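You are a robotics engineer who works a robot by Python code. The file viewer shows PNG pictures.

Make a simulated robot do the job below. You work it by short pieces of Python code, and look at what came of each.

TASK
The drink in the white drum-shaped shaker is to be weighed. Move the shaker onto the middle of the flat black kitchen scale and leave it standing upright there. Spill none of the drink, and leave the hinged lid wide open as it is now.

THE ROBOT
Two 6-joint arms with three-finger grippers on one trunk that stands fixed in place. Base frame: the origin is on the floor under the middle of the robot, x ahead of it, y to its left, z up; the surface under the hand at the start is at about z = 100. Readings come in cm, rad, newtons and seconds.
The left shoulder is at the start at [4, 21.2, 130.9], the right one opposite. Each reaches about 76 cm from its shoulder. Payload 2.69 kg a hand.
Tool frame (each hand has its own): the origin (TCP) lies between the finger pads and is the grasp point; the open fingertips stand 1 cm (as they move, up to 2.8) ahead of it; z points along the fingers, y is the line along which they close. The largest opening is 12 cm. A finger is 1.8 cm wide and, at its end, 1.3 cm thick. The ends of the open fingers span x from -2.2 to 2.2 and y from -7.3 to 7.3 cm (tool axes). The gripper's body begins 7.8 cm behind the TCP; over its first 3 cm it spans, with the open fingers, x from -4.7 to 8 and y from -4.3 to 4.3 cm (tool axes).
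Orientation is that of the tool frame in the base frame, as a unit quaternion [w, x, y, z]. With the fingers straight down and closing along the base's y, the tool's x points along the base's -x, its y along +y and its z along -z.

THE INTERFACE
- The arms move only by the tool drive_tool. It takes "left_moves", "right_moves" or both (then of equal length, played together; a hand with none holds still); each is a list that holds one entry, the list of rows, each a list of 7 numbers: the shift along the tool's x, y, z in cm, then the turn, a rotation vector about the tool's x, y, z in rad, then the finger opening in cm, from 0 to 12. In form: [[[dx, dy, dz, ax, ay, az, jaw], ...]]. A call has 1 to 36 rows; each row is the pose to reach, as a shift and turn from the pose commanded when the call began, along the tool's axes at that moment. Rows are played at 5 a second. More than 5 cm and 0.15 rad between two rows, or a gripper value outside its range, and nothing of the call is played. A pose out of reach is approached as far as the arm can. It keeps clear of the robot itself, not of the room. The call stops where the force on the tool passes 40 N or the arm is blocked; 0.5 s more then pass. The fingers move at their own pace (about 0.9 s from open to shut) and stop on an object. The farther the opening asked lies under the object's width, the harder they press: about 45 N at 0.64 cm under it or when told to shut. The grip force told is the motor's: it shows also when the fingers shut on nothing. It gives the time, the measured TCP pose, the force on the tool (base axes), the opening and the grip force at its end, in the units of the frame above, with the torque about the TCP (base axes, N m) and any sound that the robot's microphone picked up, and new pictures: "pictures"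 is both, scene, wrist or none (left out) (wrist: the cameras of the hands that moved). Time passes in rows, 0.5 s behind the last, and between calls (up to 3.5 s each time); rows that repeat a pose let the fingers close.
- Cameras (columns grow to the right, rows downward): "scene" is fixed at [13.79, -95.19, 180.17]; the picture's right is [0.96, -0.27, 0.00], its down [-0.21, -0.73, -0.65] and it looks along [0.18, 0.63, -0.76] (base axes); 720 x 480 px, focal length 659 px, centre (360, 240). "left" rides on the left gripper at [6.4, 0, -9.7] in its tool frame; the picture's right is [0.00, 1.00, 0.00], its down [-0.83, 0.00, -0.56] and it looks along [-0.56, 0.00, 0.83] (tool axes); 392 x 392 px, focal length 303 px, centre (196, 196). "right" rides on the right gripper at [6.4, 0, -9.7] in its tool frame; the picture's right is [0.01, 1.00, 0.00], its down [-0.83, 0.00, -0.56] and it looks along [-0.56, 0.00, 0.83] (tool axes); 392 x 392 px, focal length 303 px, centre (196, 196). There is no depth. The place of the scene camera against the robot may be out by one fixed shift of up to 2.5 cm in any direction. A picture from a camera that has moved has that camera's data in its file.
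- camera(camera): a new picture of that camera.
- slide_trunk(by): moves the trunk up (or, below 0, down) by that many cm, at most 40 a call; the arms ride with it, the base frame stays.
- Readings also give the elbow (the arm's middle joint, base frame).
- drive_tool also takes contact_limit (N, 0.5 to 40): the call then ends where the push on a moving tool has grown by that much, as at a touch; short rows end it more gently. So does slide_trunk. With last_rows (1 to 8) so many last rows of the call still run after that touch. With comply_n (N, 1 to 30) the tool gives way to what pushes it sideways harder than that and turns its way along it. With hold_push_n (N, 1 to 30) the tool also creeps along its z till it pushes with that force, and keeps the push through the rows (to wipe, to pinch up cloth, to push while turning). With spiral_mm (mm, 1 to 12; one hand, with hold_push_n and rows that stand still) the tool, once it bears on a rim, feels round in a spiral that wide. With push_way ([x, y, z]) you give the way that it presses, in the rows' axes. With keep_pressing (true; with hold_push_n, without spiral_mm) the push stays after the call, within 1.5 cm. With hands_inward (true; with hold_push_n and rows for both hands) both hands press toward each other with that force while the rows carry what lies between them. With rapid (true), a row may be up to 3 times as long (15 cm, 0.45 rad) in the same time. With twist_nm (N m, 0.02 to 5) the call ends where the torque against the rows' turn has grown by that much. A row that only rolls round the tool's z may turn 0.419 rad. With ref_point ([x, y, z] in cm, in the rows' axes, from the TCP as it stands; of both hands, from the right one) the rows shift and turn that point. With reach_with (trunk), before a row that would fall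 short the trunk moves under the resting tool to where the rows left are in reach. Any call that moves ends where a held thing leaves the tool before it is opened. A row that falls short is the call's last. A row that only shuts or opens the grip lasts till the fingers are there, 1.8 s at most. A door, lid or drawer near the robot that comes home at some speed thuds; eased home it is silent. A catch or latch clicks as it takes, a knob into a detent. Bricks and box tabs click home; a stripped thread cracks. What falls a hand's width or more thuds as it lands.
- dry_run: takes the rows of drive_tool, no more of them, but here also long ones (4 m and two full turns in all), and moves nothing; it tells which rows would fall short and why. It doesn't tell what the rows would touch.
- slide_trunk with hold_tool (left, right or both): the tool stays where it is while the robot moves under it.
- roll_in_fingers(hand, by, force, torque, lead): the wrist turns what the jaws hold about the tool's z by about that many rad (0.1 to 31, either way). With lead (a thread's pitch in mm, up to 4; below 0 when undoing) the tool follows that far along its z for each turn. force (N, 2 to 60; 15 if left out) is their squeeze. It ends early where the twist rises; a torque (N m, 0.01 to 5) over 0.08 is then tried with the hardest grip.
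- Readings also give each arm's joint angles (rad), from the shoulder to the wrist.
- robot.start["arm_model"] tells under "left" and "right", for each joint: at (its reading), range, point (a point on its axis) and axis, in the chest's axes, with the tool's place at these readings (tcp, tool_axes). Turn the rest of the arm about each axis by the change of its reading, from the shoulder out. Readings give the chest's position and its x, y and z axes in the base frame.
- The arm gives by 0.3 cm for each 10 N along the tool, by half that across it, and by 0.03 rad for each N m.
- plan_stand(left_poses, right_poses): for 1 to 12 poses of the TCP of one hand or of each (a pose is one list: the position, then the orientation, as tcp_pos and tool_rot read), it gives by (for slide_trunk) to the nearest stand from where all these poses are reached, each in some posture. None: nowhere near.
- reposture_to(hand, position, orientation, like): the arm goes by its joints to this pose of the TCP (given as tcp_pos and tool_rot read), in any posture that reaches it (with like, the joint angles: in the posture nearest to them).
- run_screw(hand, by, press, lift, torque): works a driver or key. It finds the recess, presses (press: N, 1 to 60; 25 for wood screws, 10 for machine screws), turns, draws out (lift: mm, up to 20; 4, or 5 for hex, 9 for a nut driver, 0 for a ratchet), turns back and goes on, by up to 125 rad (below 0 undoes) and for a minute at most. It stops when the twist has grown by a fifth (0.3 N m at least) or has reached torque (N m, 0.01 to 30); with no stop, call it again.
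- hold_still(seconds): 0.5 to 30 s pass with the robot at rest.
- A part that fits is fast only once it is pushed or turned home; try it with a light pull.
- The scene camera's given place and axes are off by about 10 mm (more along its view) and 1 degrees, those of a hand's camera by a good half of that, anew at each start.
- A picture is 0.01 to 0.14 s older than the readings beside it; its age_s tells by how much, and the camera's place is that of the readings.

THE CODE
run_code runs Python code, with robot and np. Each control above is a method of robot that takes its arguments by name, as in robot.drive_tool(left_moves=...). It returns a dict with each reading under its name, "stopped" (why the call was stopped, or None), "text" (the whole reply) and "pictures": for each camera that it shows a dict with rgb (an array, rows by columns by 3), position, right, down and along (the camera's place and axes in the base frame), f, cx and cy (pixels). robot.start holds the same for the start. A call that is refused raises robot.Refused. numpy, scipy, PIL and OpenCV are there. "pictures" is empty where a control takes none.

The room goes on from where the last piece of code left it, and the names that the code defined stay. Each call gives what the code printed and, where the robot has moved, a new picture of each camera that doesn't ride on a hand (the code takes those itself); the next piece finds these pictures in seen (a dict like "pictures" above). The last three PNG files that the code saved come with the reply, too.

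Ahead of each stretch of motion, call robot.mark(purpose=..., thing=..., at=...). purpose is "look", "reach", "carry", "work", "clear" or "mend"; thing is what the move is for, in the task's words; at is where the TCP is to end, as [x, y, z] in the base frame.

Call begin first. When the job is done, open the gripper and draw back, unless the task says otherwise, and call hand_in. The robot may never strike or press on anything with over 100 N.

Request:
begin()

```text
The code runs in /workdir/runs/start0.
time_s: 0.0
left_tcp_pos: [25.22, 29.06, 121.69]
left_tool_rot: [0.001, 0.0, 1.0, -0.002]
left_force: [-0.1, -0.4, 0.5]
left_moment: [0.02, 0.0, -0.01]
left_finger_gap: 12.02
left_finger_force: 0.1
left_joint angles: [0.04, 2.56, 0.0, 2.354, -0.723, 0.972, -2.655]
left_elbow: [5.83, 37.42, 155.36]
right_tcp_pos: [31.8, -35.08, 121.86]
right_tool_rot: [0.001, 0.0, 1.0, 0.0]
right_force: [0.4, 0.0, -0.3]
right_moment: [0.01, 0.01, 0.0]
right_finger_gap: 12.01
right_finger_force: 0.0
right_joint angles: [-0.14, 2.449, 0.0, 2.004, 2.358, -1.108, 0.304]
right_elbow: [10.11, -40.01, 152.92]
trunk travel left (down, up): [-43.5, 6.2]
chest position: [0.01, -0.03, 130.74]
chest axes: [[1.0, 0.0004, -0.0001], [-0.0004, 1.0, 0.0], [0.0001, 0.0, 1.0]]
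at 0 s; pictures: scene
```

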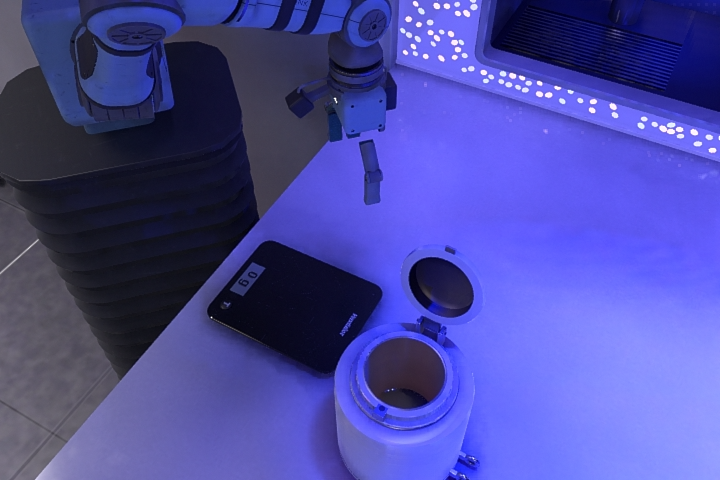

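```python
from PIL import Image
import cv2
print(robot.start.keys())
P={}
for c in ['scene','right','left']:
    r=robot.camera(camera=c)
    p=r['pictures'][c]; P[c]=p
    print(c,{k:v for k,v in p.items() if k!='rgb'})
    im=Image.fromarray(np.array(p['rgb']).astype(np.uint8)); im=im.resize((im.width*2,im.height*2),Image.LANCZOS); im.save(c+'.png')
print(robot.start['arm_model'])
```

```text
dict_keys(['stopped', 'text', 'time_s', 'left_tcp_pos', 'left_tool_rot', 'left_force', 'left_moment', 'left_finger_gap', 'left_finger_force', 'left_joint angles', 'left_elbow', 'right_tcp_pos', 'right_tool_rot', 'right_force', 'right_moment', 'right_finger_gap', 'right_finger_force', 'right_joint angles', 'right_elbow', 'trunk travel left (down, up)', 'chest position', 'chest axes', 'pictures', 'arm_model'])
scene {'position': array([ 13.79, -95.19, 180.17]), 'right': array([ 0.9622, -0.2724,  0.    ]), 'down': array([-0.2059, -0.7274, -0.6546]), 'along': array([ 0.1783,  0.6298, -0.756 ]), 'f': 659.4, 'cx': 360.0, 'cy': 240.0, 'age_s': 0.018}
right {'position': array([ 25.28, -35.19, 131.6 ]), 'right': array([-0.006 ,  1.    , -0.0012]), 'down': array([0.8315, 0.0056, 0.5555]), 'along': array([ 0.5555,  0.0023, -0.8316]), 'f': 302.7, 'cx': 196.0, 'cy': 196.0, 'age_s': 0.032}
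left {'position': array([ 18.81,  29.13, 131.54]), 'right': array([ 0.0028,  1.    , -0.0031]), 'down': array([ 8.313e-01, -6.000e-04,  5.559e-01]), 'along': array([ 0.5559, -0.0041, -0.8313]), 'f': 302.7, 'cx': 196.0, 'cy': 196.0, 'age_s': 0.044}
{'left': {'at': [0.03979, 2.56005, 0.0, 2.3548, -0.72292, 0.9725, -2.65499], 'range': [[-1.15192, 2.96706], [-0.40143, 2.56563], [0.0, 0.0], [0.03491, 2.51327], [-2.86234, 2.86234], [-2.00713, 2.00713], [-3.00197, 3.00197]], 'point': [[3.99, 14.74, 0.01], [3.99, 21.21, 0.01], [3.69, 26.04, 7.35], [5.78, 37.31, 24.59], [13.25, 35.43, 22.02], [25.13, 29.12, 12.91], [25.14, 29.11, 7.41]], 'axis': [[0.0, -1.0, 0.0], [0.9992, 0.0, 0.04], [0.0, 0.0, 0.0], [0.022, 0.8356, -0.5489], [-0.7311, 0.3879, 0.5612], [0.4676, 0.8839, -0.0018], [-0.0014, 0.0027, 1.0]], 'slides': [False, False, False, False, False, False, False], 'tcp': [25.16, 29.06, -9.13], 'tool_axes': [[-1.0, 0.0, -0.0014], [0.0001, 1.0, -0.0027], [0.0014, -0.0027, -1.0]]}, 'right': {'at': [-0.13998, 2.44905, 0.0, 2.00311, 2.35724, -1.10846, 0.30316], 'range': [[-1.15192, 2.96706], [-0.40143, 2.56563], [0.0, 0.0], [0.03491, 2.51327], [-2.86234, 2.86234], [-2.00713, 2.00713], [-3.00197, 3.00197]], 'point': [[3.99, -14.74, 0.01], [3.99, -21.2, 0.01], [4.93, -26.82, 6.71], [9.88, -39.92, 21.96], [17.82, -39.48, 20.31], [31.7, -35.13, 13.07], [31.7, -35.14, 7.57]], 'axis': [[0.0, -1.0, 0.0], [-0.9902, 0.0, 0.1394], [0.0, 0.0, 0.0], [0.089, 0.7697, 0.6322], [0.8541, 0.2675, -0.446], [0.2989, -0.9543, 0.0001], [0.0002, 0.0, -1.0]], 'slides': [False, False, False, False, False, False, False], 'tcp': [31.7, -35.14, -8.97], 'tool_axes': [[-1.0, -0.0004, -0.0002], [-0.0004, 1.0, 0.0], [0.0002, 0.0, -1.0]]}}
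at 0 s; pictures: scene.png, right.png, left.png
```

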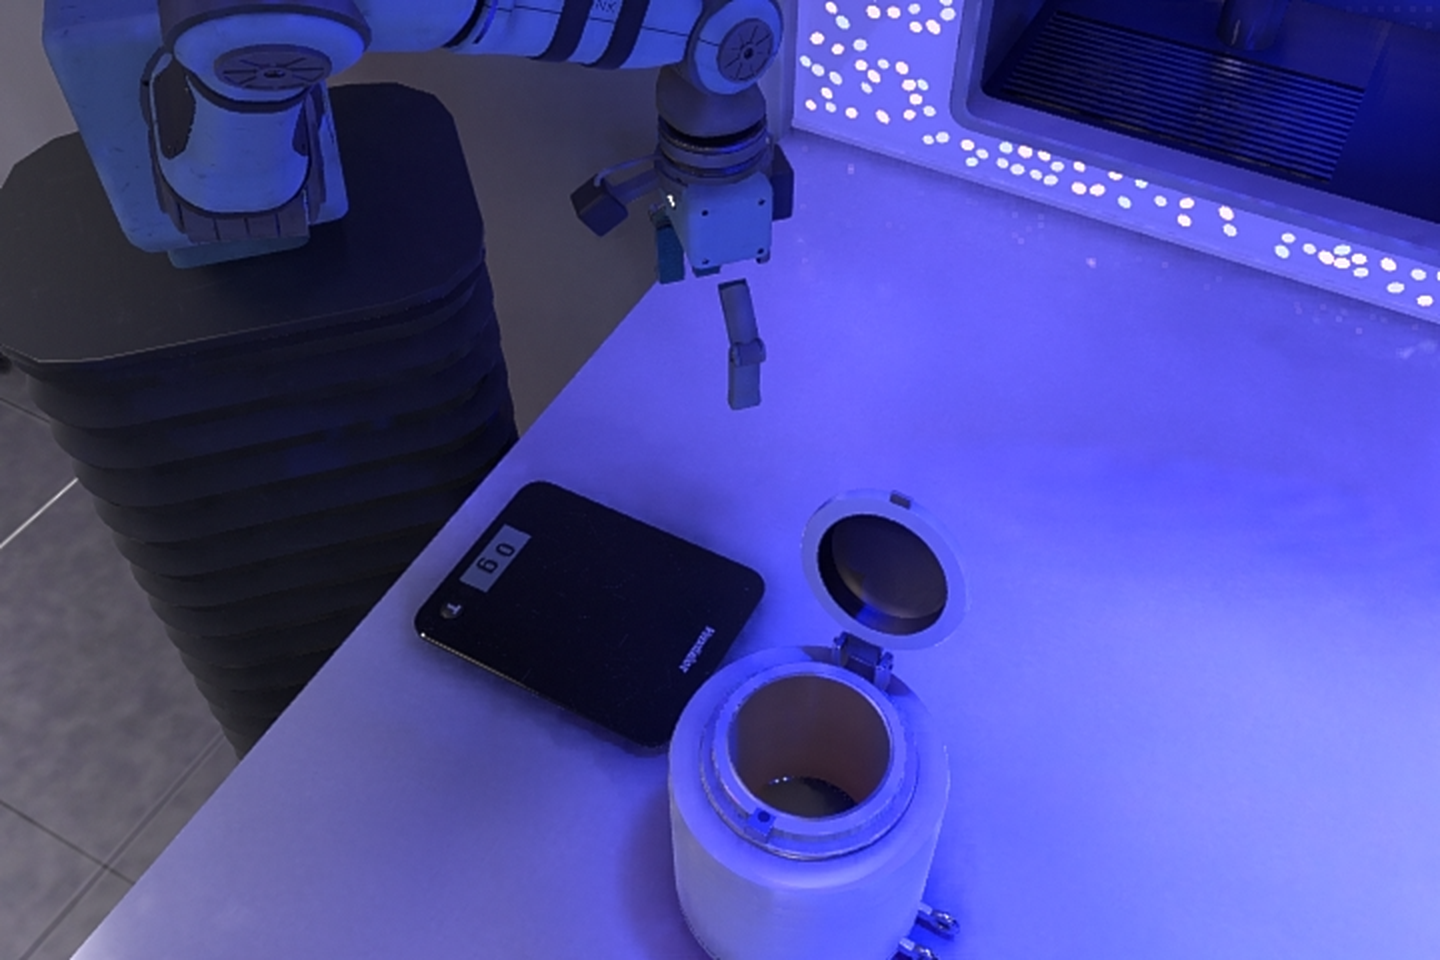

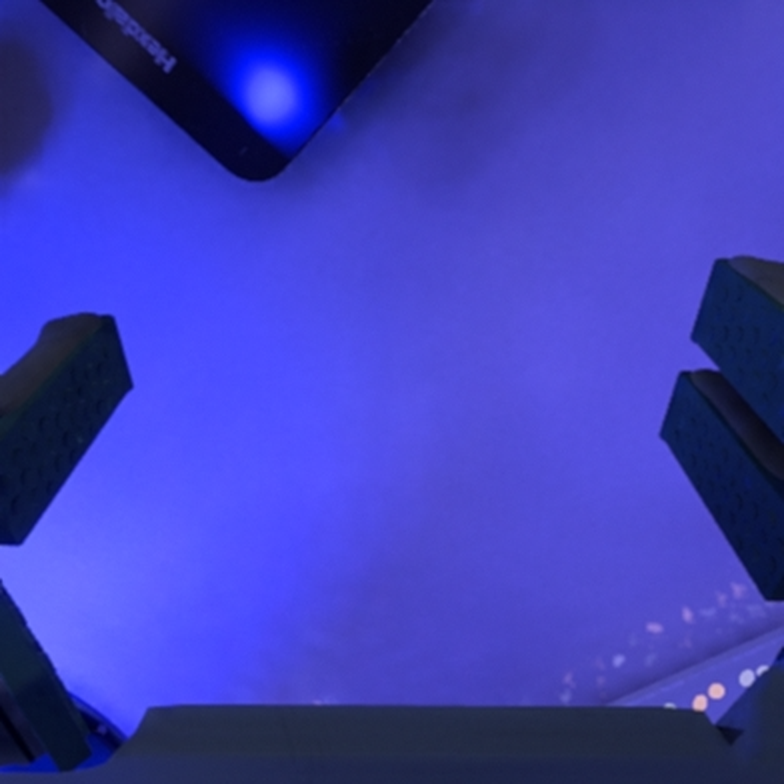

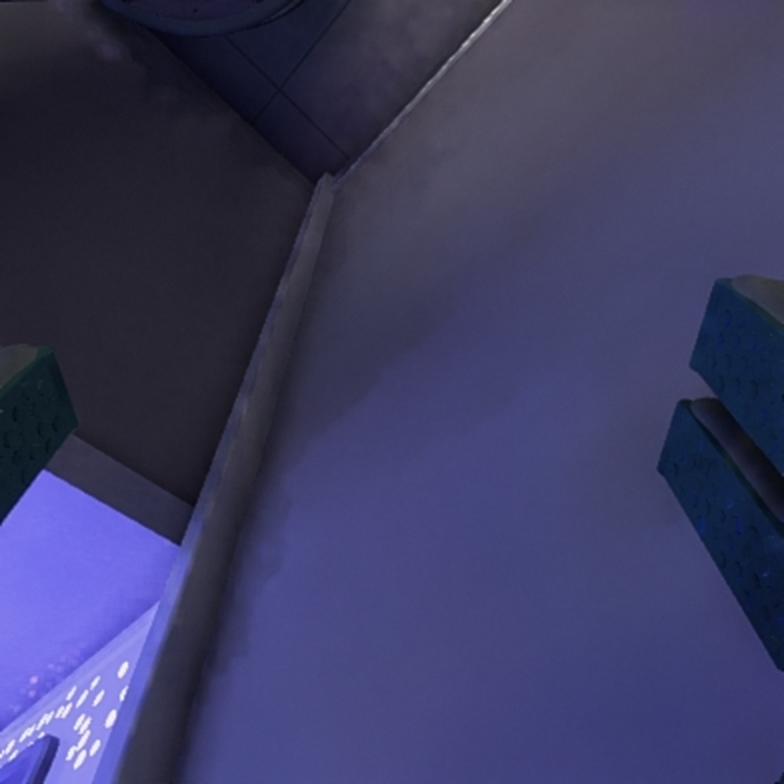

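```python
def ray(p,u,v):
    d=p['along']+p['right']*(u-p['cx'])/p['f']+p['down']*(v-p['cy'])/p['f']
    return np.array(p['position'],float),d/np.linalg.norm(d)
def hit(p,u,v,z):
    o,d=ray(p,u,v); return o+d*(z-o[2])/d[2]
def proj(p,X):
    X=np.asarray(X,float)-p['position']; z=X@p['along']
    return np.stack([p['cx']+p['f']*(X@p['right'])/z,p['cy']+p['f']*(X@p['down'])/z],-1)
def crop(p,box,s,name,gam=1.0):
    a=np.array(p['rgb']).astype(float)/255
    a=(a**gam*255).astype(np.uint8)
    im=Image.fromarray(a).crop(box); im=im.resize((int(im.width*s),int(im.height*s)),Image.BICUBIC); im.save(name); return im
S=P['scene']
crop(S,(310,230,510,480),5,'a.png',0.7)
crop(S,(190,220,400,390),5,'b.png',0.5)
np.set_printoptions(precision=2,suppress=True)
for z in (100,102):
    print(z,[hit(S,*q,z) for q in [(267,238),(386,290),(328,378),(204,313)]])
print(hit(P['right'],128,90,102),hit(P['right'],128,90,100))
print('edge',hit(S,36,480,100),hit(S,330,140,100))
for z in (100,110,115,118,120,125): print(z,hit(S,405,372,z),hit(S,334,385,z),hit(S,475,385,z))
```

```text
100 [array([ 18.39, -23.91, 100.  ]), array([ 33.75, -39.08, 100.  ]), array([ 21.74, -51.13, 100.  ]), array([  6.81, -35.8 , 100.  ])]
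102 [array([ 18.27, -25.69, 102.  ]), array([ 33.26, -40.48, 102.  ]), array([ 21.54, -52.23, 102.  ]), array([  6.98, -37.28, 102.  ])]
[ 32.95 -41.66 102.  ] [ 33.46 -42.1  100.  ]
edge [-16.   -54.96 100.  ] [ 34.02  -3.33 100.  ]
100 [ 32.11 -53.11 100.  ] [ 22.26 -52.38 100.  ] [ 40.59 -57.57 100.  ]
110 [ 29.83 -58.36 110.  ] [ 21.2  -57.72 110.  ] [ 37.25 -62.26 110.  ]
115 [ 28.69 -60.98 115.  ] [ 20.68 -60.39 115.  ] [ 35.57 -64.61 115.  ]
118 [ 28.   -62.56 118.  ] [ 20.36 -61.99 118.  ] [ 34.57 -66.01 118.  ]
120 [ 27.54 -63.61 120.  ] [ 20.15 -63.06 120.  ] [ 33.9  -66.95 120.  ]
125 [ 26.4  -66.23 125.  ] [ 19.62 -65.73 125.  ] [ 32.23 -69.3  125.  ]
at 0 s; pictures: a.png, b.png
```

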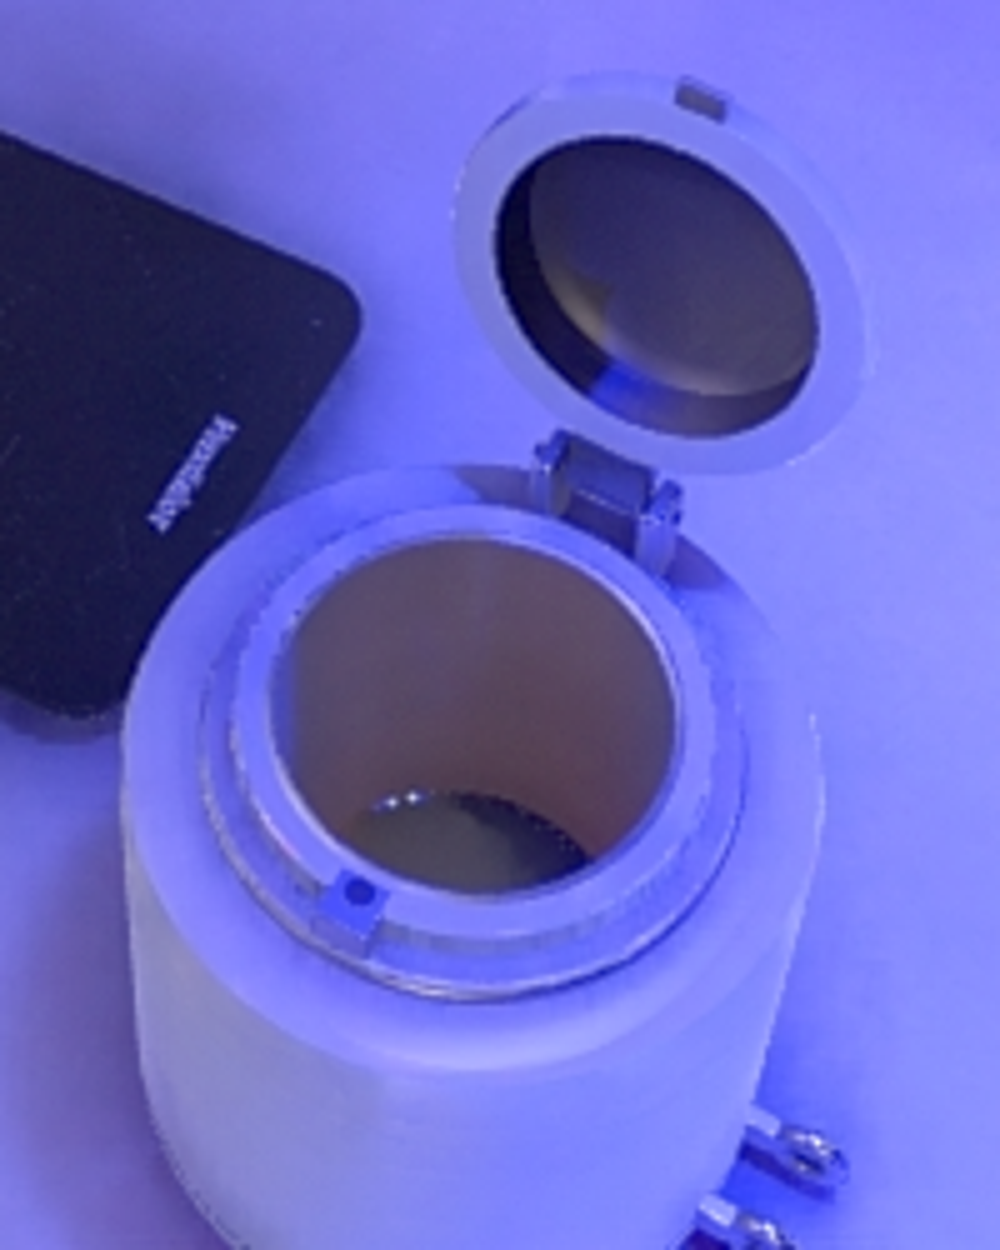

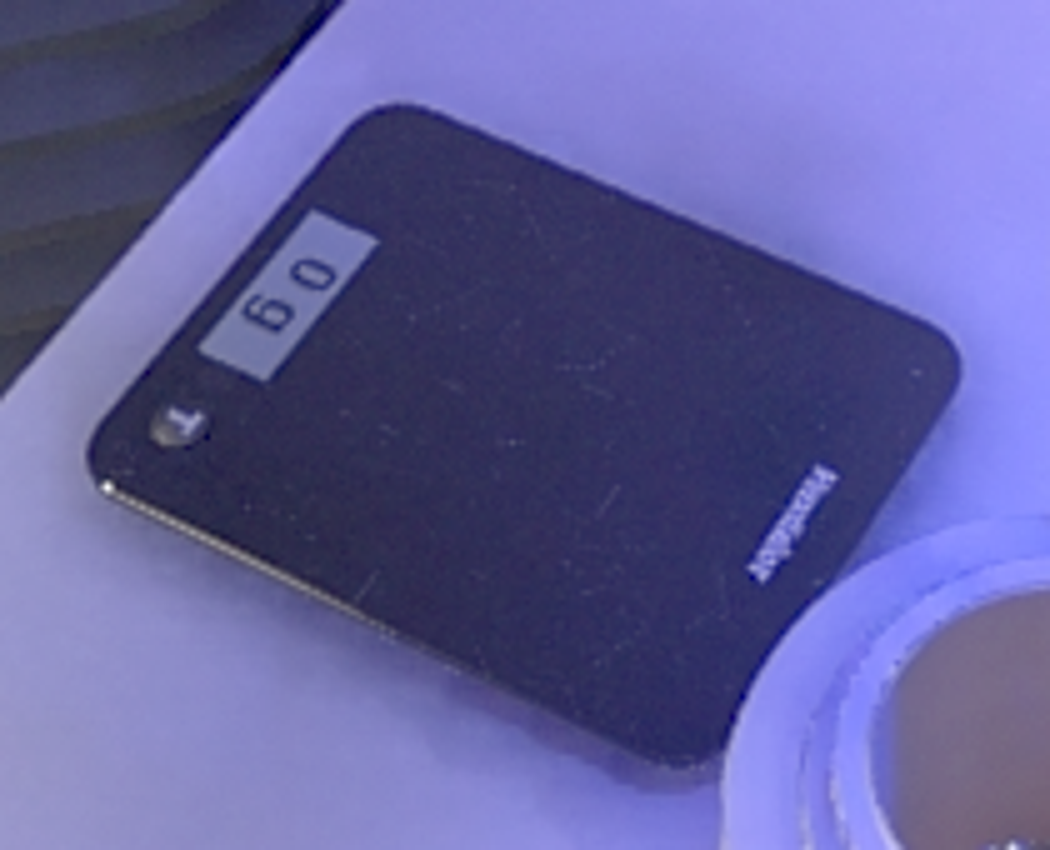

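```python
imgs=[np.array(robot.camera(camera='scene')['pictures']['scene']['rgb']).astype(float) for i in range(6)]
A=np.mean(imgs,0); S=dict(S); S['rgb']=A
def enh(A,box,s,name,ch=None):
    a=A[box[1]:box[3],box[0]:box[2]].astype(np.float32)
    a=cv2.resize(a,None,fx=s,fy=s,interpolation=cv2.INTER_CUBIC)
    out=[]
    for c in range(3):
        lo,hi=np.percentile(a[...,c],[2,99.5]); 
        b=np.clip((a[...,c]-lo)/(hi-lo),0,1)
        b=cv2.createCLAHE(3.0,(4,4)).apply((b*255).astype(np.uint8))
        out.append(b)
    o=np.stack(out,-1); Image.fromarray(o).save(name); return o
E=enh(A,(320,300,500,480),6,'a.png')
enh(A,(430,430,500,480),14,'b.png');
```

```text
at 0 s; pictures: a.png, b.png
```

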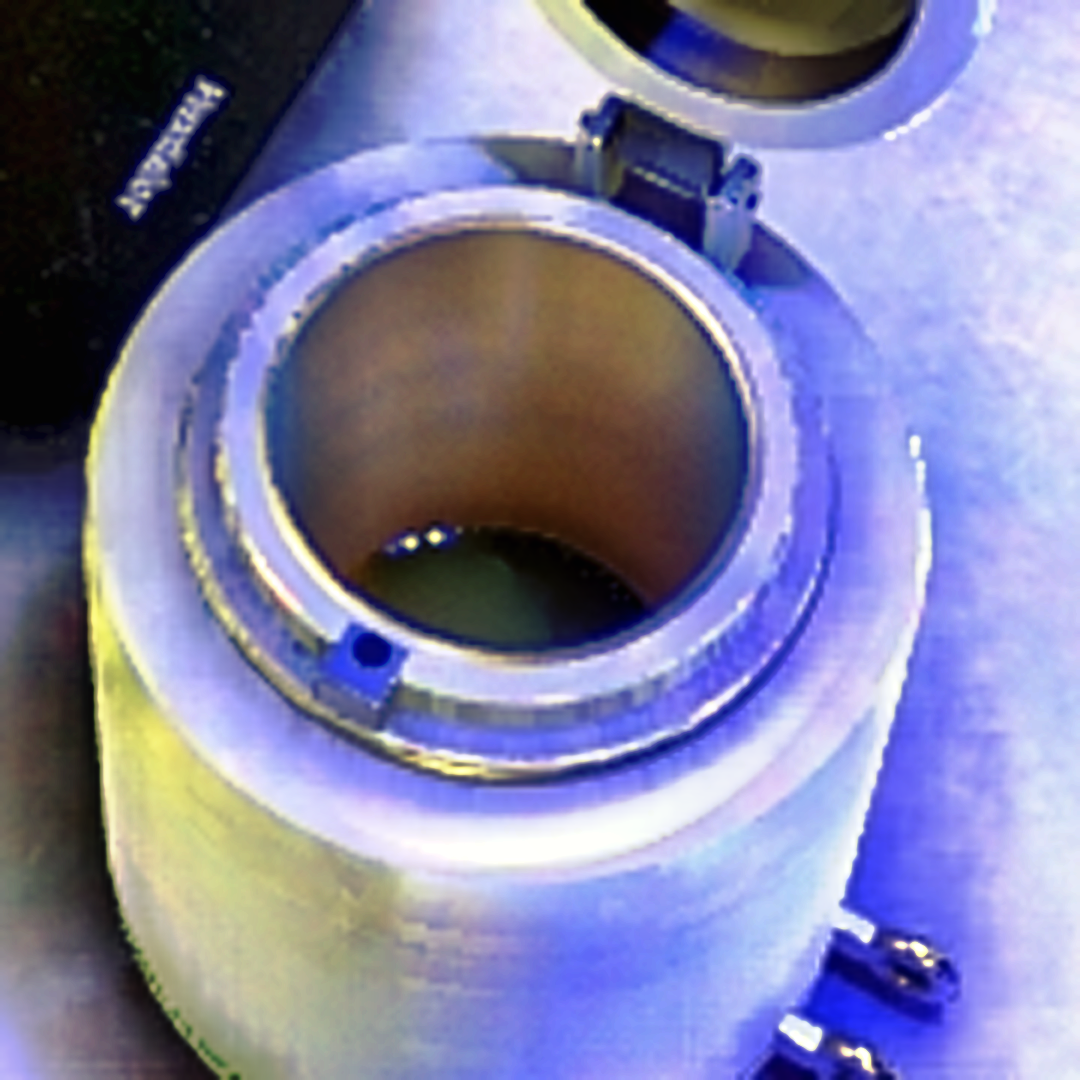

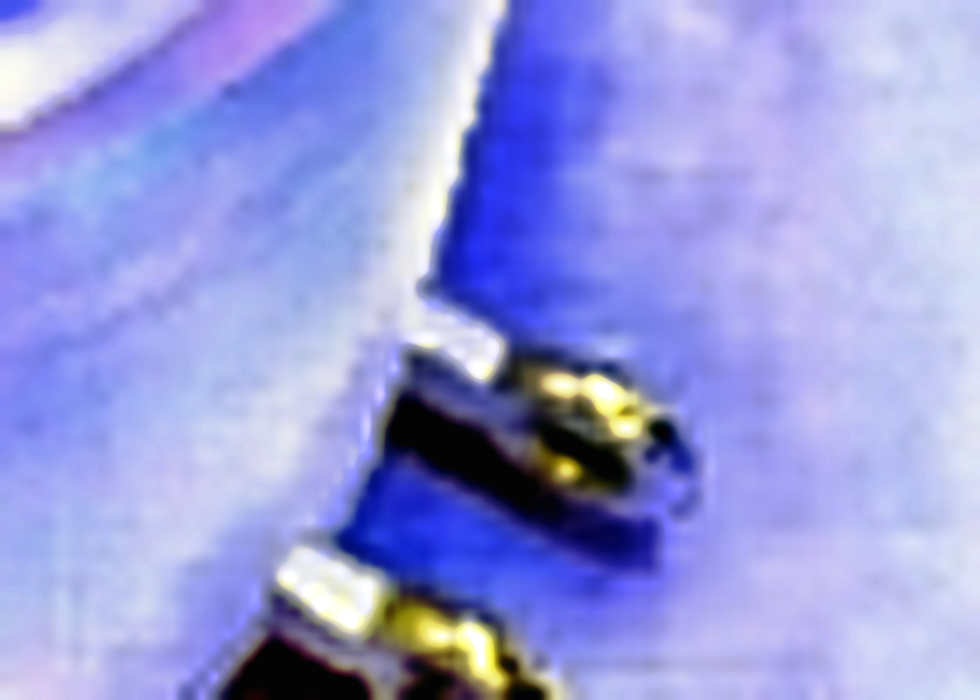

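```python
from scipy.optimize import least_squares
def c6(L): return np.array(L,float)/6+[320,300]-0.5+0.5/6
C={'inner':c6([(268,420),(300,325),(400,250),(510,228),(620,255),(700,325),(750,440),(720,550),(650,618),(520,650),(410,625),(330,570),(282,490)]),
'outer':c6([(222,440),(250,325),(370,220),(510,185),(640,215),(760,315),(798,450),(765,580),(680,660),(520,705),(410,690),(290,615),(240,530)]),
'ring':c6([(178,480),(190,385),(205,590),(290,700),(400,765),(500,783),(620,765),(740,700),(815,600),(838,500),(825,400)]),
'shoulder':c6([(90,540),(130,680),(220,785),(350,860),(500,885),(660,860),(800,785),(890,680),(930,550)]),
'bottom':c6([(122,925),(150,990),(190,1045),(228,1078),(755,1075),(775,1050)])}
def fitc(pts):
    x,y=pts[:,0],pts[:,1]
    s=np.linalg.lstsq(np.c_[2*x,2*y,np.ones(len(x))],x*x+y*y,rcond=None)[0]
    r=np.sqrt(s[2]+s[0]**2+s[1]**2); return s[0],s[1],r,np.std(np.hypot(x-s[0],y-s[1]))
for k,v in C.items():
    for z in ([100,101] if k=='bottom' else [112,115,118,121]):
        print(k,z,np.round(fitc(np.array([hit(S,*q,z) for q in v])),2))
sil=c6([(88,580),(97,700),(106,840),(885,760),(865,840),(908,670)])
def res(x):
    cx,cy,R,zs,zr,ri,ro,zg,rg=x; out=[]
    for k,z,r in [('inner',zr,ri),('outer',zr,ro),('ring',zg,rg),('shoulder',zs,R),('bottom',100.2,R)]:
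        for q in C[k]:
            h=hit(S,*q,z); out.append(np.hypot(h[0]-cx,h[1]-cy)-r)
    for q in sil:
        o,d=ray(S,*q); n=np.array([-d[1],d[0]]); n/=np.linalg.norm(n)
        out.append(abs((np.array([cx,cy])-o[:2])@n)-R)
    return out
f=least_squares(res,[28,-62,7.3,115,118,4.2,5,116,5.8]); print(f.x,np.std(f.fun)); print(f.fun[-12:])
for z in (100,101,102,103): print(z,hit(S,460,454,z),hit(S,479,465,z),hit(S,451,471,z))
```

```text
inner 112 [ 29.33 -59.32   4.63   0.04]
inner 115 [ 28.65 -60.9    4.43   0.04]
inner 118 [ 27.97 -62.48   4.22   0.04]
inner 121 [ 27.28 -64.05   4.02   0.04]
outer 112 [ 29.34 -59.39   5.66   0.08]
outer 115 [ 28.65 -60.96   5.41   0.07]
outer 118 [ 27.97 -62.54   5.16   0.07]
outer 121 [ 27.28 -64.11   4.91   0.07]
ring 112 [ 29.03 -60.08   6.38   0.05]
ring 115 [ 28.36 -61.62   6.1    0.05]
ring 118 [ 27.69 -63.17   5.82   0.05]
ring 121 [ 27.02 -64.71   5.54   0.04]
shoulder 112 [ 28.86 -60.31   8.13   0.08]
shoulder 115 [ 28.19 -61.85   7.77   0.08]
shoulder 118 [ 27.53 -63.38   7.42   0.07]
shoulder 121 [ 26.87 -64.92   7.06   0.07]
bottom 100 [ 28.59 -61.27   8.03   0.03]
bottom 101 [ 28.4  -61.7    7.93   0.03]
[ 28.44 -61.47   7.9  114.27 116.01   4.36   5.33 114.69   6.13] 0.06833499739643752
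[-0.03  0.   -0.01 -0.09  0.09  0.06 -0.03 -0.06 -0.07  0.09  0.13  0.05]
100 [ 35.1  -66.02 100.  ] [ 36.85 -67.98 100.  ] [ 33.23 -67.74 100.  ]
101 [ 34.83 -66.38 101.  ] [ 36.56 -68.32 101.  ] [ 32.99 -68.08 101.  ]
102 [ 34.57 -66.74 102.  ] [ 36.27 -68.66 102.  ] [ 32.75 -68.42 102.  ]
103 [ 34.3  -67.11 103.  ] [ 35.99 -69.   103.  ] [ 32.51 -68.77 103.  ]
at 0 s; pictures: none, as the robot has not moved
```

```python
def c5(L): return np.array(L,float)/5+[310,230]-0.4
lid=c5([(455,215),(475,140),(530,92),(620,70),(720,95),(800,165),(860,260),(878,345),(850,420),(790,466),(720,474),(640,455),(540,395),(480,310)])
h1,h2=c5([(545,455),(672,500)])
for z in (116,117,118): print(z,hit(S,*h1,z),hit(S,*h2,z),hit(S,*c5([(360,890)])[0],z))
ctr=f.x[:2]
for zh in (116.5,117.5):
    H=(hit(S,*h1,zh)+hit(S,*h2,zh))/2; u=np.r_[H[:2]-ctr,0]; print('hinge',H,np.linalg.norm(u),np.degrees(np.arctan2(u[1],u[0]))); u/=np.linalg.norm(u)
    w=np.cross([0,0,1],u)
    for al in range(90,181,10):
        a=np.radians(al); e=-u*np.cos(a)+np.array([0,0,1])*np.sin(a); n=np.cross(w,e)
        pts=[]
        for q in lid:
            o,d=ray(S,*q); X=o+d*((H-o)@n)/(d@n); pts.append([(X-H)@w,(X-H)@e])
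        c=fitc(np.array(pts)); print(al,np.round(c,2),H+e*(c[1]+c[2]))
def cb(L): return np.array(L,float)/5+[190,220]-0.4
edges=[cb([(440,112),(920,318)]),cb([(950,400),(825,585)]),cb([(650,755),(115,492)]),cb([(98,435),(358,120)])]
def inter(a,b):
    t=np.linalg.solve(np.c_[a[1]-a[0],b[0]-b[1]],b[0]-a[0]); return a[0]+t[0]*(a[1]-a[0])
for z in (101.5,102,102.5):
    K=np.array([hit(S,*inter(edges[i],edges[(i+1)%4]),z) for i in range(4)])
    print(K,K.mean(0),[np.linalg.norm(K[i]-K[i-1]) for i in range(4)])
```

```text
116 [ 32.11 -55.53 116.  ] [ 34.52 -57.5  116.  ] [ 24.75 -64.86 116.  ]
117 [ 31.82 -56.15 117.  ] [ 34.19 -58.09 117.  ] [ 24.58 -65.33 117.  ]
118 [ 31.54 -56.77 118.  ] [ 33.87 -58.68 118.  ] [ 24.4 -65.8 118. ]
hinge [ 33.16 -56.82 116.5 ] 6.6274299816956574 44.542643589132986
90 [-0.5   7.75  5.67  0.58] [ 33.16 -56.82 129.93]
100 [-0.14  6.44  5.18  0.19] [ 34.6  -55.4  127.94]
110 [0.12 5.66 4.92 0.17] [ 35.74 -54.28 126.44]
120 [0.33 5.19 4.8  0.32] [ 36.72 -53.31 125.15]
130 [0.52 4.93 4.76 0.42] [ 37.6  -52.45 123.92]
140 [0.69 4.84 4.78 0.49] [ 38.41 -51.65 122.68]
150 [0.85 4.9  4.86 0.52] [ 39.18 -50.89 121.38]
160 [1.03 5.12 5.   0.53] [ 39.93 -50.15 119.96]
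170 [1.23 5.53 5.23 0.53] [ 40.71 -49.39 118.37]
180 [1.47 6.23 5.59 0.56] [ 41.58 -48.53 116.5 ]
hinge [ 32.86 -57.42 117.5 ] 5.991767419384117 42.475197703069355
90 [-0.47  7.66  5.61  0.57] [ 32.86 -57.42 130.77]
100 [-0.08  6.35  5.12  0.16] [ 34.32 -56.08 128.79]
110 [0.21 5.57 4.86 0.15] [ 35.49 -55.01 127.3 ]
120 [0.44 5.1  4.74 0.31] [ 36.48 -54.1  126.02]
130 [0.63 4.84 4.7  0.42] [ 37.38 -53.28 124.8 ]
140 [0.82 4.74 4.72 0.49] [ 38.2  -52.53 123.58]
150 [1.   4.79 4.79 0.52] [ 38.98 -51.81 122.29]
160 [1.19 5.   4.93 0.53] [ 39.74 -51.12 120.9 ]
170 [1.4  5.4  5.15 0.53] [ 40.52 -50.4  119.33]
180 [1.66 6.07 5.51 0.55] [ 41.4 -49.6 117.5]
[[ 33.56 -39.96 101.5 ]
 [ 21.78 -51.54 101.5 ]
 [  6.86 -36.98 101.5 ]
 [ 18.25 -25.06 101.5 ]] [ 20.11 -38.39 101.5 ] [np.float64(21.371106988130467), np.float64(16.52410283531046), np.float64(20.84635004826559), np.float64(16.491086463479093)]
[[ 33.44 -40.31 102.  ]
 [ 21.73 -51.82 102.  ]
 [  6.9  -37.35 102.  ]
 [ 18.22 -25.5  102.  ]] [ 20.07 -38.75 102.  ] [np.float64(21.235279436407268), np.float64(16.41908120803634), np.float64(20.713857674754305), np.float64(16.386274677134377)]
[[ 33.31 -40.66 102.5 ]
 [ 21.67 -52.1  102.5 ]
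 [  6.95 -37.72 102.5 ]
 [ 18.19 -25.95 102.5 ]] [ 20.03 -39.11 102.5 ] [np.float64(21.099451884684054), np.float64(16.314059580762212), np.float64(20.581365301243018), np.float64(16.28146289078965)]
at 0 s; pictures: none, as the robot has not moved
```

```python
from scipy.spatial.transform import Rotation as Rot
def Rq(q): return Rot.from_quat([q[1],q[2],q[3],q[0]])
def Rdown(yaw): return Rot.from_euler('z',yaw,degrees=True)*Rot.from_matrix(np.diag([-1.,1,-1]))
def rows_for(p0,R0,poses):
    return [[*map(float,R0.inv().apply(np.array(p)-p0)),*map(float,(R0.inv()*R).as_rotvec()),float(j)] for p,R,j in poses]
def bez(Q,t):
    Q=[np.array(q,float) for q in Q]
    while len(Q)>1: Q=[(1-t)*a+t*b for a,b in zip(Q[:-1],Q[1:])]
    return Q[0]
def ss(t): t=np.clip(t,0,1); return t*t*(3-2*t)
def show(r):
    for k in ['stopped','time_s','right_tcp_pos','right_tool_rot','right_force','right_moment','right_finger_gap','right_finger_force','right_joint angles','chest position']: print(k,r.get(k))
p0=np.array(robot.start['right_tcp_pos']); R0=Rq(robot.start['right_tool_rot'])
print('finger tip px',proj(S,p0+R0.apply([[0.9,-7.3,1],[-0.9,-7.3,1]])))
crop(S,(270,40,420,220),6,'a.png',0.7)
yaw=44; u=np.array([np.cos(np.radians(yaw)),np.sin(np.radians(yaw)),0]); w=np.cross([0,0,1],u)
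pre=np.r_[ctr,128.5]-0.7*u
N=16
poses=[(bez([p0,[27,-39,134],[23,-55,135],pre],ss((i+1)/N)),Rdown(yaw*ss((i+1)/(N-2))),12) for i in range(N)]
for p,R,j in poses:
    fp=p+R.apply([0,-7.3,1])-np.r_[ctr,0]; print(p,'finger u,w,z',np.round([fp@u,fp@w,fp[2]],1))
rows=rows_for(p0,R0,poses)
print(robot.dry_run(right_moves=[rows+rows_for(p0,R0,[(np.r_[ctr,116],Rdown(yaw),12),(np.r_[ctr,121],Rdown(yaw),12),([20.5,-39.3,121],Rdown(yaw),12),([20.5,-39.3,117.5],Rdown(yaw),12),([20,-40,134],Rdown(yaw),12)])])['text'])
```

```text
finger tip px [[376.9  214.71]
 [390.85 211.79]]
[ 31.64 -35.22 122.26] finger u,w,z [ 15.5  11.3 121.3]
[ 31.19 -35.65 123.36] finger u,w,z [ 15.1  11.2 122.4]
[ 30.5  -36.46 124.94] finger u,w,z [ 14.3  10.9 123.9]
[ 29.64 -37.72 126.75] finger u,w,z [ 13.1  10.3 125.7]
[ 28.69 -39.49 128.55] finger u,w,z [ 11.7   9.4 127.6]
[ 27.74 -41.76 130.15] finger u,w,z [  9.9   8.1 129.2]
[ 26.89 -44.44 131.39] finger u,w,z [  8.    6.6 130.4]
[ 26.22 -47.38 132.17] finger u,w,z [  6.    4.7 131.2]
[ 25.8  -50.4  132.46] finger u,w,z [  4.2   2.7 131.5]
[ 25.68 -53.3  132.3 ] finger u,w,z [  2.6   0.6 131.3]
[ 25.84 -55.92 131.77] finger u,w,z [  1.3  -1.5 130.8]
[ 26.24 -58.11 130.98] finger u,w,z [  0.4  -3.4 130. ]
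[ 26.79 -59.81 130.11] finger u,w,z [ -0.1  -5.  129.1]
[ 27.35 -61.01 129.3 ] finger u,w,z [ -0.5  -6.2 128.3]
[ 27.77 -61.71 128.72] finger u,w,z [ -0.7  -7.  127.7]
[ 27.93 -61.95 128.5 ] finger u,w,z [ -0.7  -7.3 127.5]
right hand would fall short: row 19, 20, 21 (row 19: joint 5 at its end (1 is at the shoulder); short by 18.8 cm and 0.0 rad; another posture of the arm reaches the last pose; with reach_with the robot looks for a place from which the rows are in reach)
at 0 s; pictures: scene, a.png
```

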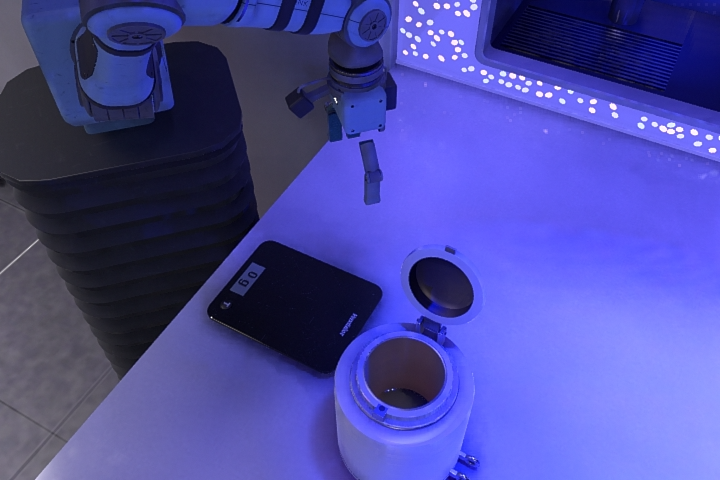

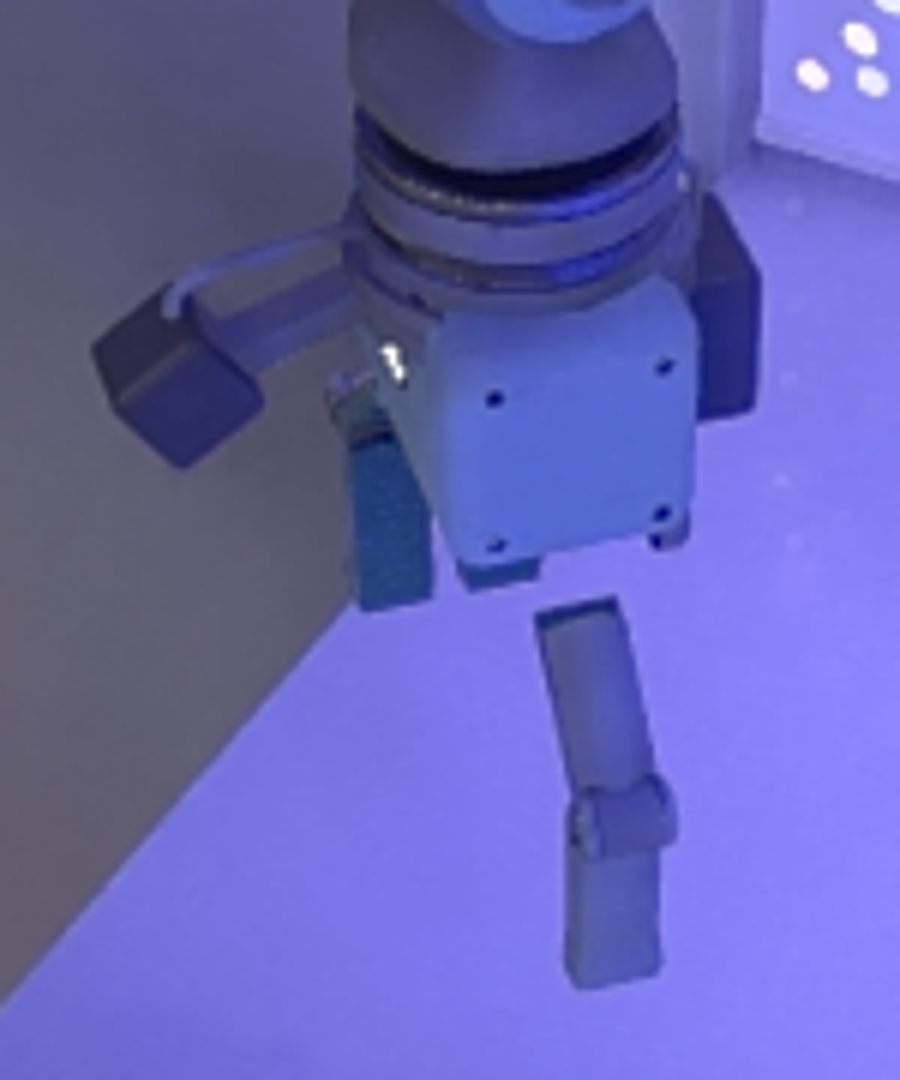

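```python
M=robot.start['arm_model']['right']
def fk(q,cz=130.74,pts=False):
    R=Rot.identity(); t=np.zeros(3); PP=[]
    for i in range(7):
        ax=np.array(M['axis'][i]); pt=np.array(M['point'][i]); PP.append(R.apply(pt)+t+[0,0,cz])
        if not ax.any(): continue
        Ri=Rot.from_rotvec(ax/np.linalg.norm(ax)*(q[i]-M['at'][i]))
        t=t+R.apply(pt-Ri.apply(pt)); R=R*Ri
    p=R.apply(M['tcp'])+t+[0,0,cz]; Rt=R*Rot.from_matrix(np.array(M['tool_axes']).T)
    return (p,Rt,PP) if pts else (p,Rt)
def ik(p,R,q0,cz=130.74):
    def e(q):
        a,b=fk(q,cz); return np.r_[a-p,30*(b*R.inv()).as_rotvec(),q[2]]
    s=least_squares(e,q0,method='lm'); return s.x,np.abs(s.fun).max()
q0=np.array(M['at'])
c2=ctr+[0.8,-1.4]
way=[np.r_[c2,128.5],np.r_[c2,116],np.r_[c2,121],[25,-52,121],[21.3,-40.6,121],[21.3,-40.6,117.5],[21.3,-40.6,125],[21,-41,132]]
print(M['range'])
for dz in (6,0,-5,-10,-15,-20,-30):
    q=q0.copy(); print('trunk',dz)
    for k in np.linspace(0,1,4): q,_=ik(p0,R0,q,130.74+dz*k)
    print('  start',q)
    for p in way:
        q,e=ik(np.array(p,float),Rdown(44),q,130.74+dz); print('  ',np.array(p),q,round(e,2),fk(q,130.74+dz,True)[2][3])
```

```text
[[-1.15192, 2.96706], [-0.40143, 2.56563], [0.0, 0.0], [0.03491, 2.51327], [-2.86234, 2.86234], [-2.00713, 2.00713], [-3.00197, 3.00197]]
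trunk 6
  start [-0.27  2.37  0.    2.09  2.18 -0.96  0.44]
   [ 29.24 -62.87 128.5 ] [-0.34  2.05  0.    0.87  2.15 -1.59 -1.38] 0.0 [ 11.05 -47.28 148.45]
   [ 29.24 -62.87 116.  ] [-0.44  1.85  0.    1.06  2.02 -1.32 -1.27] 0.0 [  9.92 -49.39 142.86]
   [ 29.24 -62.87 121.  ] [-0.33  1.9   0.    1.03  2.02 -1.45 -1.28] 0.0 [  9.72 -48.94 144.78]
   [ 25 -52 121] [ 0.27  1.57  0.    1.61  1.59 -1.91 -0.73] 3.13 [  6.67 -50.51 137.48]
   [ 21.3 -40.6 121. ] [ 0.32  1.57  0.    2.26  1.79 -1.9  -0.05] 2.98 [  6.63 -50.51 137.61]
   [ 21.3 -40.6 117.5] [ 0.14  1.57  0.    2.28  1.67 -1.77 -0.05] 3.38 [  6.74 -50.51 137.13]
   [ 21.3 -40.6 125. ] [ 0.51  1.57  0.    2.21  1.9  -2.03 -0.06] 2.15 [  6.42 -50.51 138.09]
   [ 21 -41 132] [ 0.79  1.57  0.    2.11  2.05 -2.24 -0.07] 0.27 [  5.95 -50.51 138.72]
trunk 0
  start [-0.14  2.46  0.    2.    2.36 -1.11  0.3 ]
   [ 29.24 -62.87 128.5 ] [ 1.8   0.96  0.    0.58 -0.25 -2.27 -1.88] 0.0 [ 19.7  -45.23 137.27]
   [ 29.24 -62.87 116.  ] [ 0.89  1.23  0.    1.01  0.79 -2.15 -1.4 ] 0.0 [ 13.45 -48.78 126.63]
   [ 29.24 -62.87 121.  ] [ 1.23  1.13  0.    0.91  0.41 -2.29 -1.59] 0.0 [ 16.75 -47.69 129.19]
   [ 25 -52 121] [ 0.51  1.57  0.    1.62  1.6  -2.12 -0.71] 1.51 [  6.41 -50.51 132.1 ]
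   [ 21.3 -40.6 121. ] [ 0.59  1.57  0.    2.19  1.95 -2.09 -0.06] 1.61 [  6.29 -50.51 132.3 ]
   [ 21.3 -40.6 117.5] [ 0.44  1.57  0.    2.23  1.86 -1.98 -0.05] 2.5 [  6.5  -50.51 131.92]
   [ 21.3 -40.6 125. ] [ 0.75  1.57  0.    2.13  2.03 -2.2  -0.06] 0.41 [  6.02 -50.51 132.63]
   [ 21 -41 132] [ 1.38  1.01  0.    1.94  2.59 -2.83  0.84] 0.0 [ 19.75 -46.07 130.57]
trunk -5
  start [-0.08  2.54  0.    1.89  2.5  -1.23  0.19]
   [ 29.24 -62.87 128.5 ] [-0.65  2.27  0.    0.21  2.42 -1.94 -1.71] 0.62 [ 17.57 -43.61 139.19]
   [ 29.24 -62.87 116.  ] [-0.33  2.01  0.    0.91  2.11 -1.57 -1.35] 0.0 [ 10.63 -47.7  136.74]
   [ 29.24 -62.87 121.  ] [-0.39  2.12  0.    0.73  2.23 -1.67 -1.46] 0.0 [ 12.46 -46.16 138.87]
   [ 25 -52 121] [ 0.5   1.73  0.    1.61  1.75 -2.07 -0.73] 0.0 [  4.14 -50.13 131.24]
   [ 21.3 -40.6 121. ] [ 0.78  1.57  0.    2.12  2.05 -2.22 -0.06] 0.09 [  5.96 -50.51 127.7 ]
   [ 21.3 -40.6 117.5] [ 0.65  1.57  0.    2.17  1.98 -2.13 -0.06] 1.18 [  6.19 -50.51 127.44]
   [ 21.3 -40.6 125. ] [ 1.26  1.1   0.    2.01  2.35 -2.74  0.55] 0.0 [ 17.5  -47.32 124.27]
   [ 21 -41 132] [ 1.65  0.8   0.    1.75  3.39 -2.89  1.82] 0.0 [ 24.16 -42.18 130.23]
trunk -10
  start [-0.04  2.62  0.    1.74  2.61 -1.38  0.09]
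   [ 29.24 -62.87 128.5 ] [-0.55  2.33  0.    0.21  2.36 -1.99 -1.7 ] 1.86 [ 16.92 -42.54 136.38]
   [ 29.24 -62.87 116.  ] [-1.21  2.19  0.   -0.31  2.81 -2.08 -1.85] 0.0 [ 20.89 -45.06 124.21]
   [ 29.24 -62.87 121.  ] [-0.7   2.25  0.    0.21  2.45 -1.91 -1.71] 0.05 [ 17.86 -44.1  133.  ]
   [ 25 -52 121] [ 0.27  2.05  0.    1.46  2.02 -1.89 -0.87] 0.0 [  3.07 -47.27 134.41]
   [ 21.3 -40.6 121. ] [ 0.5   2.1   0.    1.97  2.24 -1.84 -0.41] 0.0 [ -0.62 -46.48 135.12]
   [ 21.3 -40.6 117.5] [ 0.62  1.84  0.    2.08  2.11 -1.98 -0.23] 0.0 [  1.76 -49.46 128.7 ]
   [ 21.3 -40.6 125. ] [ 0.42  2.29  0.    1.84  2.36 -1.81 -0.56] 0.0 [ -1.35 -43.29 139.47]
   [ 21 -41 132] [ 0.32  2.5   0.    1.53  2.49 -1.92 -0.79] 0.0 [ -0.67 -38.82 143.88]
trunk -15
  start [-0.04  2.7   0.    1.56  2.7  -1.54 -0.01]
   [ 29.24 -62.87 128.5 ] [-0.48  2.38  0.    0.21  2.32 -2.04 -1.7 ] 3.16 [ 16.23 -41.4  133.33]
   [ 29.24 -62.87 116.  ] [-0.7   2.25  0.    0.21  2.45 -1.91 -1.71] 0.05 [ 17.86 -44.1  128.  ]
   [ 29.24 -62.87 121.  ] [-0.6   2.3   0.    0.21  2.39 -1.97 -1.7 ] 1.23 [ 17.25 -43.09 130.31]
   [ 25 -52 121] [-1.17  2.34  0.   -0.85  2.54 -2.63 -2.07] 0.0 [ 23.9  -42.22 121.1 ]
   [ 21.3 -40.6 121. ] [-1.28  2.47  0.   -1.38  1.37 -2.96 -3.19] 0.0 [ 26.76 -39.45 119.65]
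   [ 21.3 -40.6 117.5] [-1.44  2.38  0.   -1.51  1.24 -3.04 -3.43] 0.0 [ 25.38 -41.43 115.86]
   [ 21.3 -40.6 125. ] [-1.12  2.56  0.   -1.21  1.47 -2.9  -2.99] 0.0 [ 27.17 -37.41 123.94]
   [ 21 -41 132] [-0.83  2.66  0.   -0.84  1.72 -2.82 -2.54] 0.0 [ 25.12 -34.66 131.22]
trunk -20
  start [-0.07  2.76  0.    1.33  2.76 -1.72 -0.09]
   [ 29.24 -62.87 128.5 ] [-0.41  2.44  0.    0.21  2.29 -2.07 -1.69] 4.52 [ 15.51 -40.22 130.04]
   [ 29.24 -62.87 116.  ] [-0.6   2.3   0.    0.21  2.39 -1.97 -1.7 ] 1.23 [ 17.25 -43.09 125.31]
   [ 29.24 -62.87 121.  ] [-0.51  2.35  0.    0.21  2.34 -2.02 -1.7 ] 2.51 [ 16.58 -41.98 127.38]
   [ 25 -52 121] [-0.92  2.44  0.   -0.59  2.37 -2.54 -2.04] 0.0 [ 23.41 -40.16 122.18]
   [ 21.3 -40.6 121. ] [-1.08  2.58  0.   -1.17  1.49 -2.88 -2.93] 0.0 [ 27.1  -36.93 120.  ]
   [ 21.3 -40.6 117.5] [-1.22  2.5   0.   -1.32  1.4  -2.93 -3.12] 0.0 [ 27.05 -38.66 116.27]
   [ 21.3 -40.6 125. ] [-0.92  2.64  0.   -0.96  1.63 -2.85 -2.68] 0.0 [ 26.18 -35.19 124.13]
   [ 21 -41 132] [-0.6   2.73  0.   -0.46  2.04 -2.76 -2.08] 0.0 [ 21.4  -32.93 131.39]
trunk -30
  start [-0.37  2.87  0.    0.43  2.8  -2.3  -0.33]
   [ 29.24 -62.87 128.5 ] [-0.31  2.54  0.    0.21  2.24 -2.11 -1.68] 9.05 [ 14.09 -37.87 122.81]
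   [ 29.24 -62.87 116.  ] [-0.45  2.41  0.    0.21  2.3  -2.05 -1.69] 3.81 [ 15.87 -40.82 119.22]
   [ 29.24 -62.87 121.  ] [-0.39  2.46  0.    0.21  2.28 -2.08 -1.69] 5.53 [ 15.16 -39.63 120.81]
   [ 25 -52 121] [-0.34  2.57  0.    0.21  2.33 -2.32 -1.62] 1.76 [ 14.82 -37.08 123.05]
   [ 21.3 -40.6 121. ] [-0.66  2.73  0.   -0.56  1.98 -2.79 -2.17] 0.0 [ 22.61 -33.02 120.26]
   [ 21.3 -40.6 117.5] [-0.82  2.68  0.   -0.81  1.75 -2.83 -2.49] 0.0 [ 25.06 -34.23 116.66]
   [ 21.3 -40.6 125. ] [-0.37  2.77  0.   -0.03  2.35 -2.64 -1.64] 0.0 [ 16.55 -31.92 125.13]
   [ 21 -41 132] [-0.19  2.81  0.    0.21  2.43 -2.56 -1.47] 4.75 [ 12.08 -30.62 127.45]
at 0 s; pictures: none, as the robot has not moved
```

```python
lo,hi=np.array(M['range']).T
def track(path,q):
    out=[]
    for p,R,cz in path:
        q,e=ik(np.array(p,float),R,q,cz); out.append(np.r_[q,e])
    return np.array(out)
tgt=np.array([21.3,-40.6])
pre=np.r_[c2,127.5]-0.7*u
app=[(bez([p0,[28,-40,134],[24,-56,134],pre],ss((i+1)/N)),Rdown(yaw*ss((i+1)/(N-2))),130.74) for i in range(N)]
T=track(app,q0); print(np.c_[[a[0] for a in app],T]); qa=T[-1,:7]
for dz in (-6,-7,-8,-9,-10):
    path=[((1-k)*pre+k*np.r_[c2,116],Rdown(44),130.74+dz*k) for k in np.linspace(0,1,6)]
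    path+=[(np.r_[c2,z],Rdown(44),130.74+dz) for z in (117,118,119,119.5)]
    path+=[(bez([np.r_[c2,119.5],[28,-50,121],np.r_[tgt,120]],k),Rdown(44),130.74+dz) for k in np.linspace(0,1,12)]
    path+=[(np.r_[tgt,z],Rdown(44),130.74+dz) for z in (119,117.5,121,125,129,132)]
    T=track(path,qa); print(dz,'min',T.min(0),'max',T.max(0),'place',T[-5])
```

```text
[[ 31.67 -35.25 122.26  -0.13   2.45   0.     1.99   2.37  -1.13   0.28
    0.  ]
 [ 31.31 -35.77 123.36  -0.09   2.44   0.     1.97   2.37  -1.18   0.24
    0.  ]
 [ 30.75 -36.71 124.92  -0.04   2.41   0.     1.94   2.37  -1.26   0.17
    0.  ]
 [ 30.04 -38.12 126.68   0.01   2.38   0.     1.89   2.35  -1.36   0.07
    0.  ]
 [ 29.24 -40.05 128.42   0.07   2.33   0.     1.83   2.33  -1.47  -0.04
    0.  ]
 [ 28.42 -42.45 129.92   0.12   2.28   0.     1.74   2.29  -1.58  -0.17
    0.  ]
 [ 27.66 -45.26 131.03   0.15   2.23   0.     1.64   2.23  -1.68  -0.33
    0.  ]
 [ 27.07 -48.3  131.67   0.16   2.18   0.     1.53   2.17  -1.76  -0.5
    0.  ]
 [ 26.69 -51.42 131.83   0.15   2.14   0.     1.41   2.12  -1.81  -0.69
    0.  ]
 [ 26.58 -54.4  131.54   0.1    2.12   0.     1.27   2.08  -1.82  -0.88
    0.  ]
 [ 26.74 -57.09 130.9    0.02   2.11   0.     1.13   2.06  -1.81  -1.06
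    0.  ]
 [ 27.12 -59.35 130.05  -0.08   2.12   0.     1.     2.08  -1.78  -1.22
    0.  ]
 [ 27.64 -61.11 129.13  -0.2    2.13   0.     0.86   2.13  -1.76  -1.35
    0.  ]
 [ 28.17 -62.36 128.3   -0.31   2.14   0.     0.75   2.19  -1.74  -1.45
    0.  ]
 [ 28.58 -63.1  127.72  -0.4    2.15   0.     0.66   2.24  -1.73  -1.51
    0.  ]
 [ 28.73 -63.35 127.5   -0.44   2.15   0.     0.62   2.27  -1.73  -1.53
    0.  ]]
-6 min [-0.44  0.75  0.    0.62  1.92 -2.89 -1.53  0.  ] max [ 1.7   2.15  0.    2.15  3.49 -1.58  1.97  0.87] place [ 0.69  1.57  0.    2.15  2.   -2.16 -0.06  0.87]
-7 min [-0.44  1.57  0.    0.62  1.96 -2.22 -1.53  0.  ] max [ 0.78  2.43  0.    2.14  2.45 -1.61 -0.06  0.56] place [ 0.73  1.57  0.    2.14  2.02 -2.19 -0.06  0.56]
-8 min [-0.44  0.69  0.    0.62  2.   -2.89 -1.53  0.  ] max [ 1.79  2.16  0.    2.12  3.69 -1.63  2.23  0.25] place [ 0.77  1.57  0.    2.12  2.04 -2.21 -0.06  0.25]
-9 min [-0.47  1.68  0.    0.58  2.04 -2.12 -1.54  0.  ] max [ 0.71  2.48  0.    2.11  2.49 -1.65 -0.13  0.  ] place [ 0.71  1.68  0.    2.11  2.06 -2.12 -0.13  0.  ]
-10 min [-0.52  1.84  0.    0.49  2.08 -1.98 -1.58  0.  ] max [ 0.62  2.51  0.    2.08  2.5  -1.67 -0.23  0.  ] place [ 0.62  1.84  0.    2.08  2.11 -1.98 -0.23  0.  ]
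at 0 s; pictures: none, as the robot has not moved
```

```python
c2=np.array([29.1,-62.8]); pre=np.r_[c2,127.5]-0.4*u
poses=[(bez([p0,[27.5,-40,134.5],[24,-56,134],pre],ss((i+1)/N)),Rdown(yaw*ss((i+1)/(N-2))),12) for i in range(N)]
rows=rows_for(p0,R0,poses)
d=robot.dry_run(right_moves=[rows]); print(d['text'])
if 'fall short' not in d['text']:
    robot.mark(purpose='reach',thing='white drum-shaped shaker',at=[float(c2[0]),float(c2[1]),116.0])
    r1=robot.drive_tool(right_moves=[rows],pictures='both'); show(r1)
    cp,cR=poses[-1][0],poses[-1][1]
    W1=r1['pictures']['right']; crop(W1,(0,0,392,392),3,'a.png',0.8)
```

```text
every row is in reach
stopped None
time_s 3.6
right_tcp_pos [28.71, -63.13, 127.32]
right_tool_rot [0.001, -0.374, 0.927, 0.003]
right_force [0.5, -0.8, 0.0]
right_moment [0.0, -0.02, 0.0]
right_finger_gap 12.01
right_finger_force 0.1
right_joint angles [-0.408, 2.142, 0.0, 0.661, 2.248, -1.721, -1.503]
chest position [0.01, -0.07, 130.74]
at 4 s; pictures: scene, a.png
```

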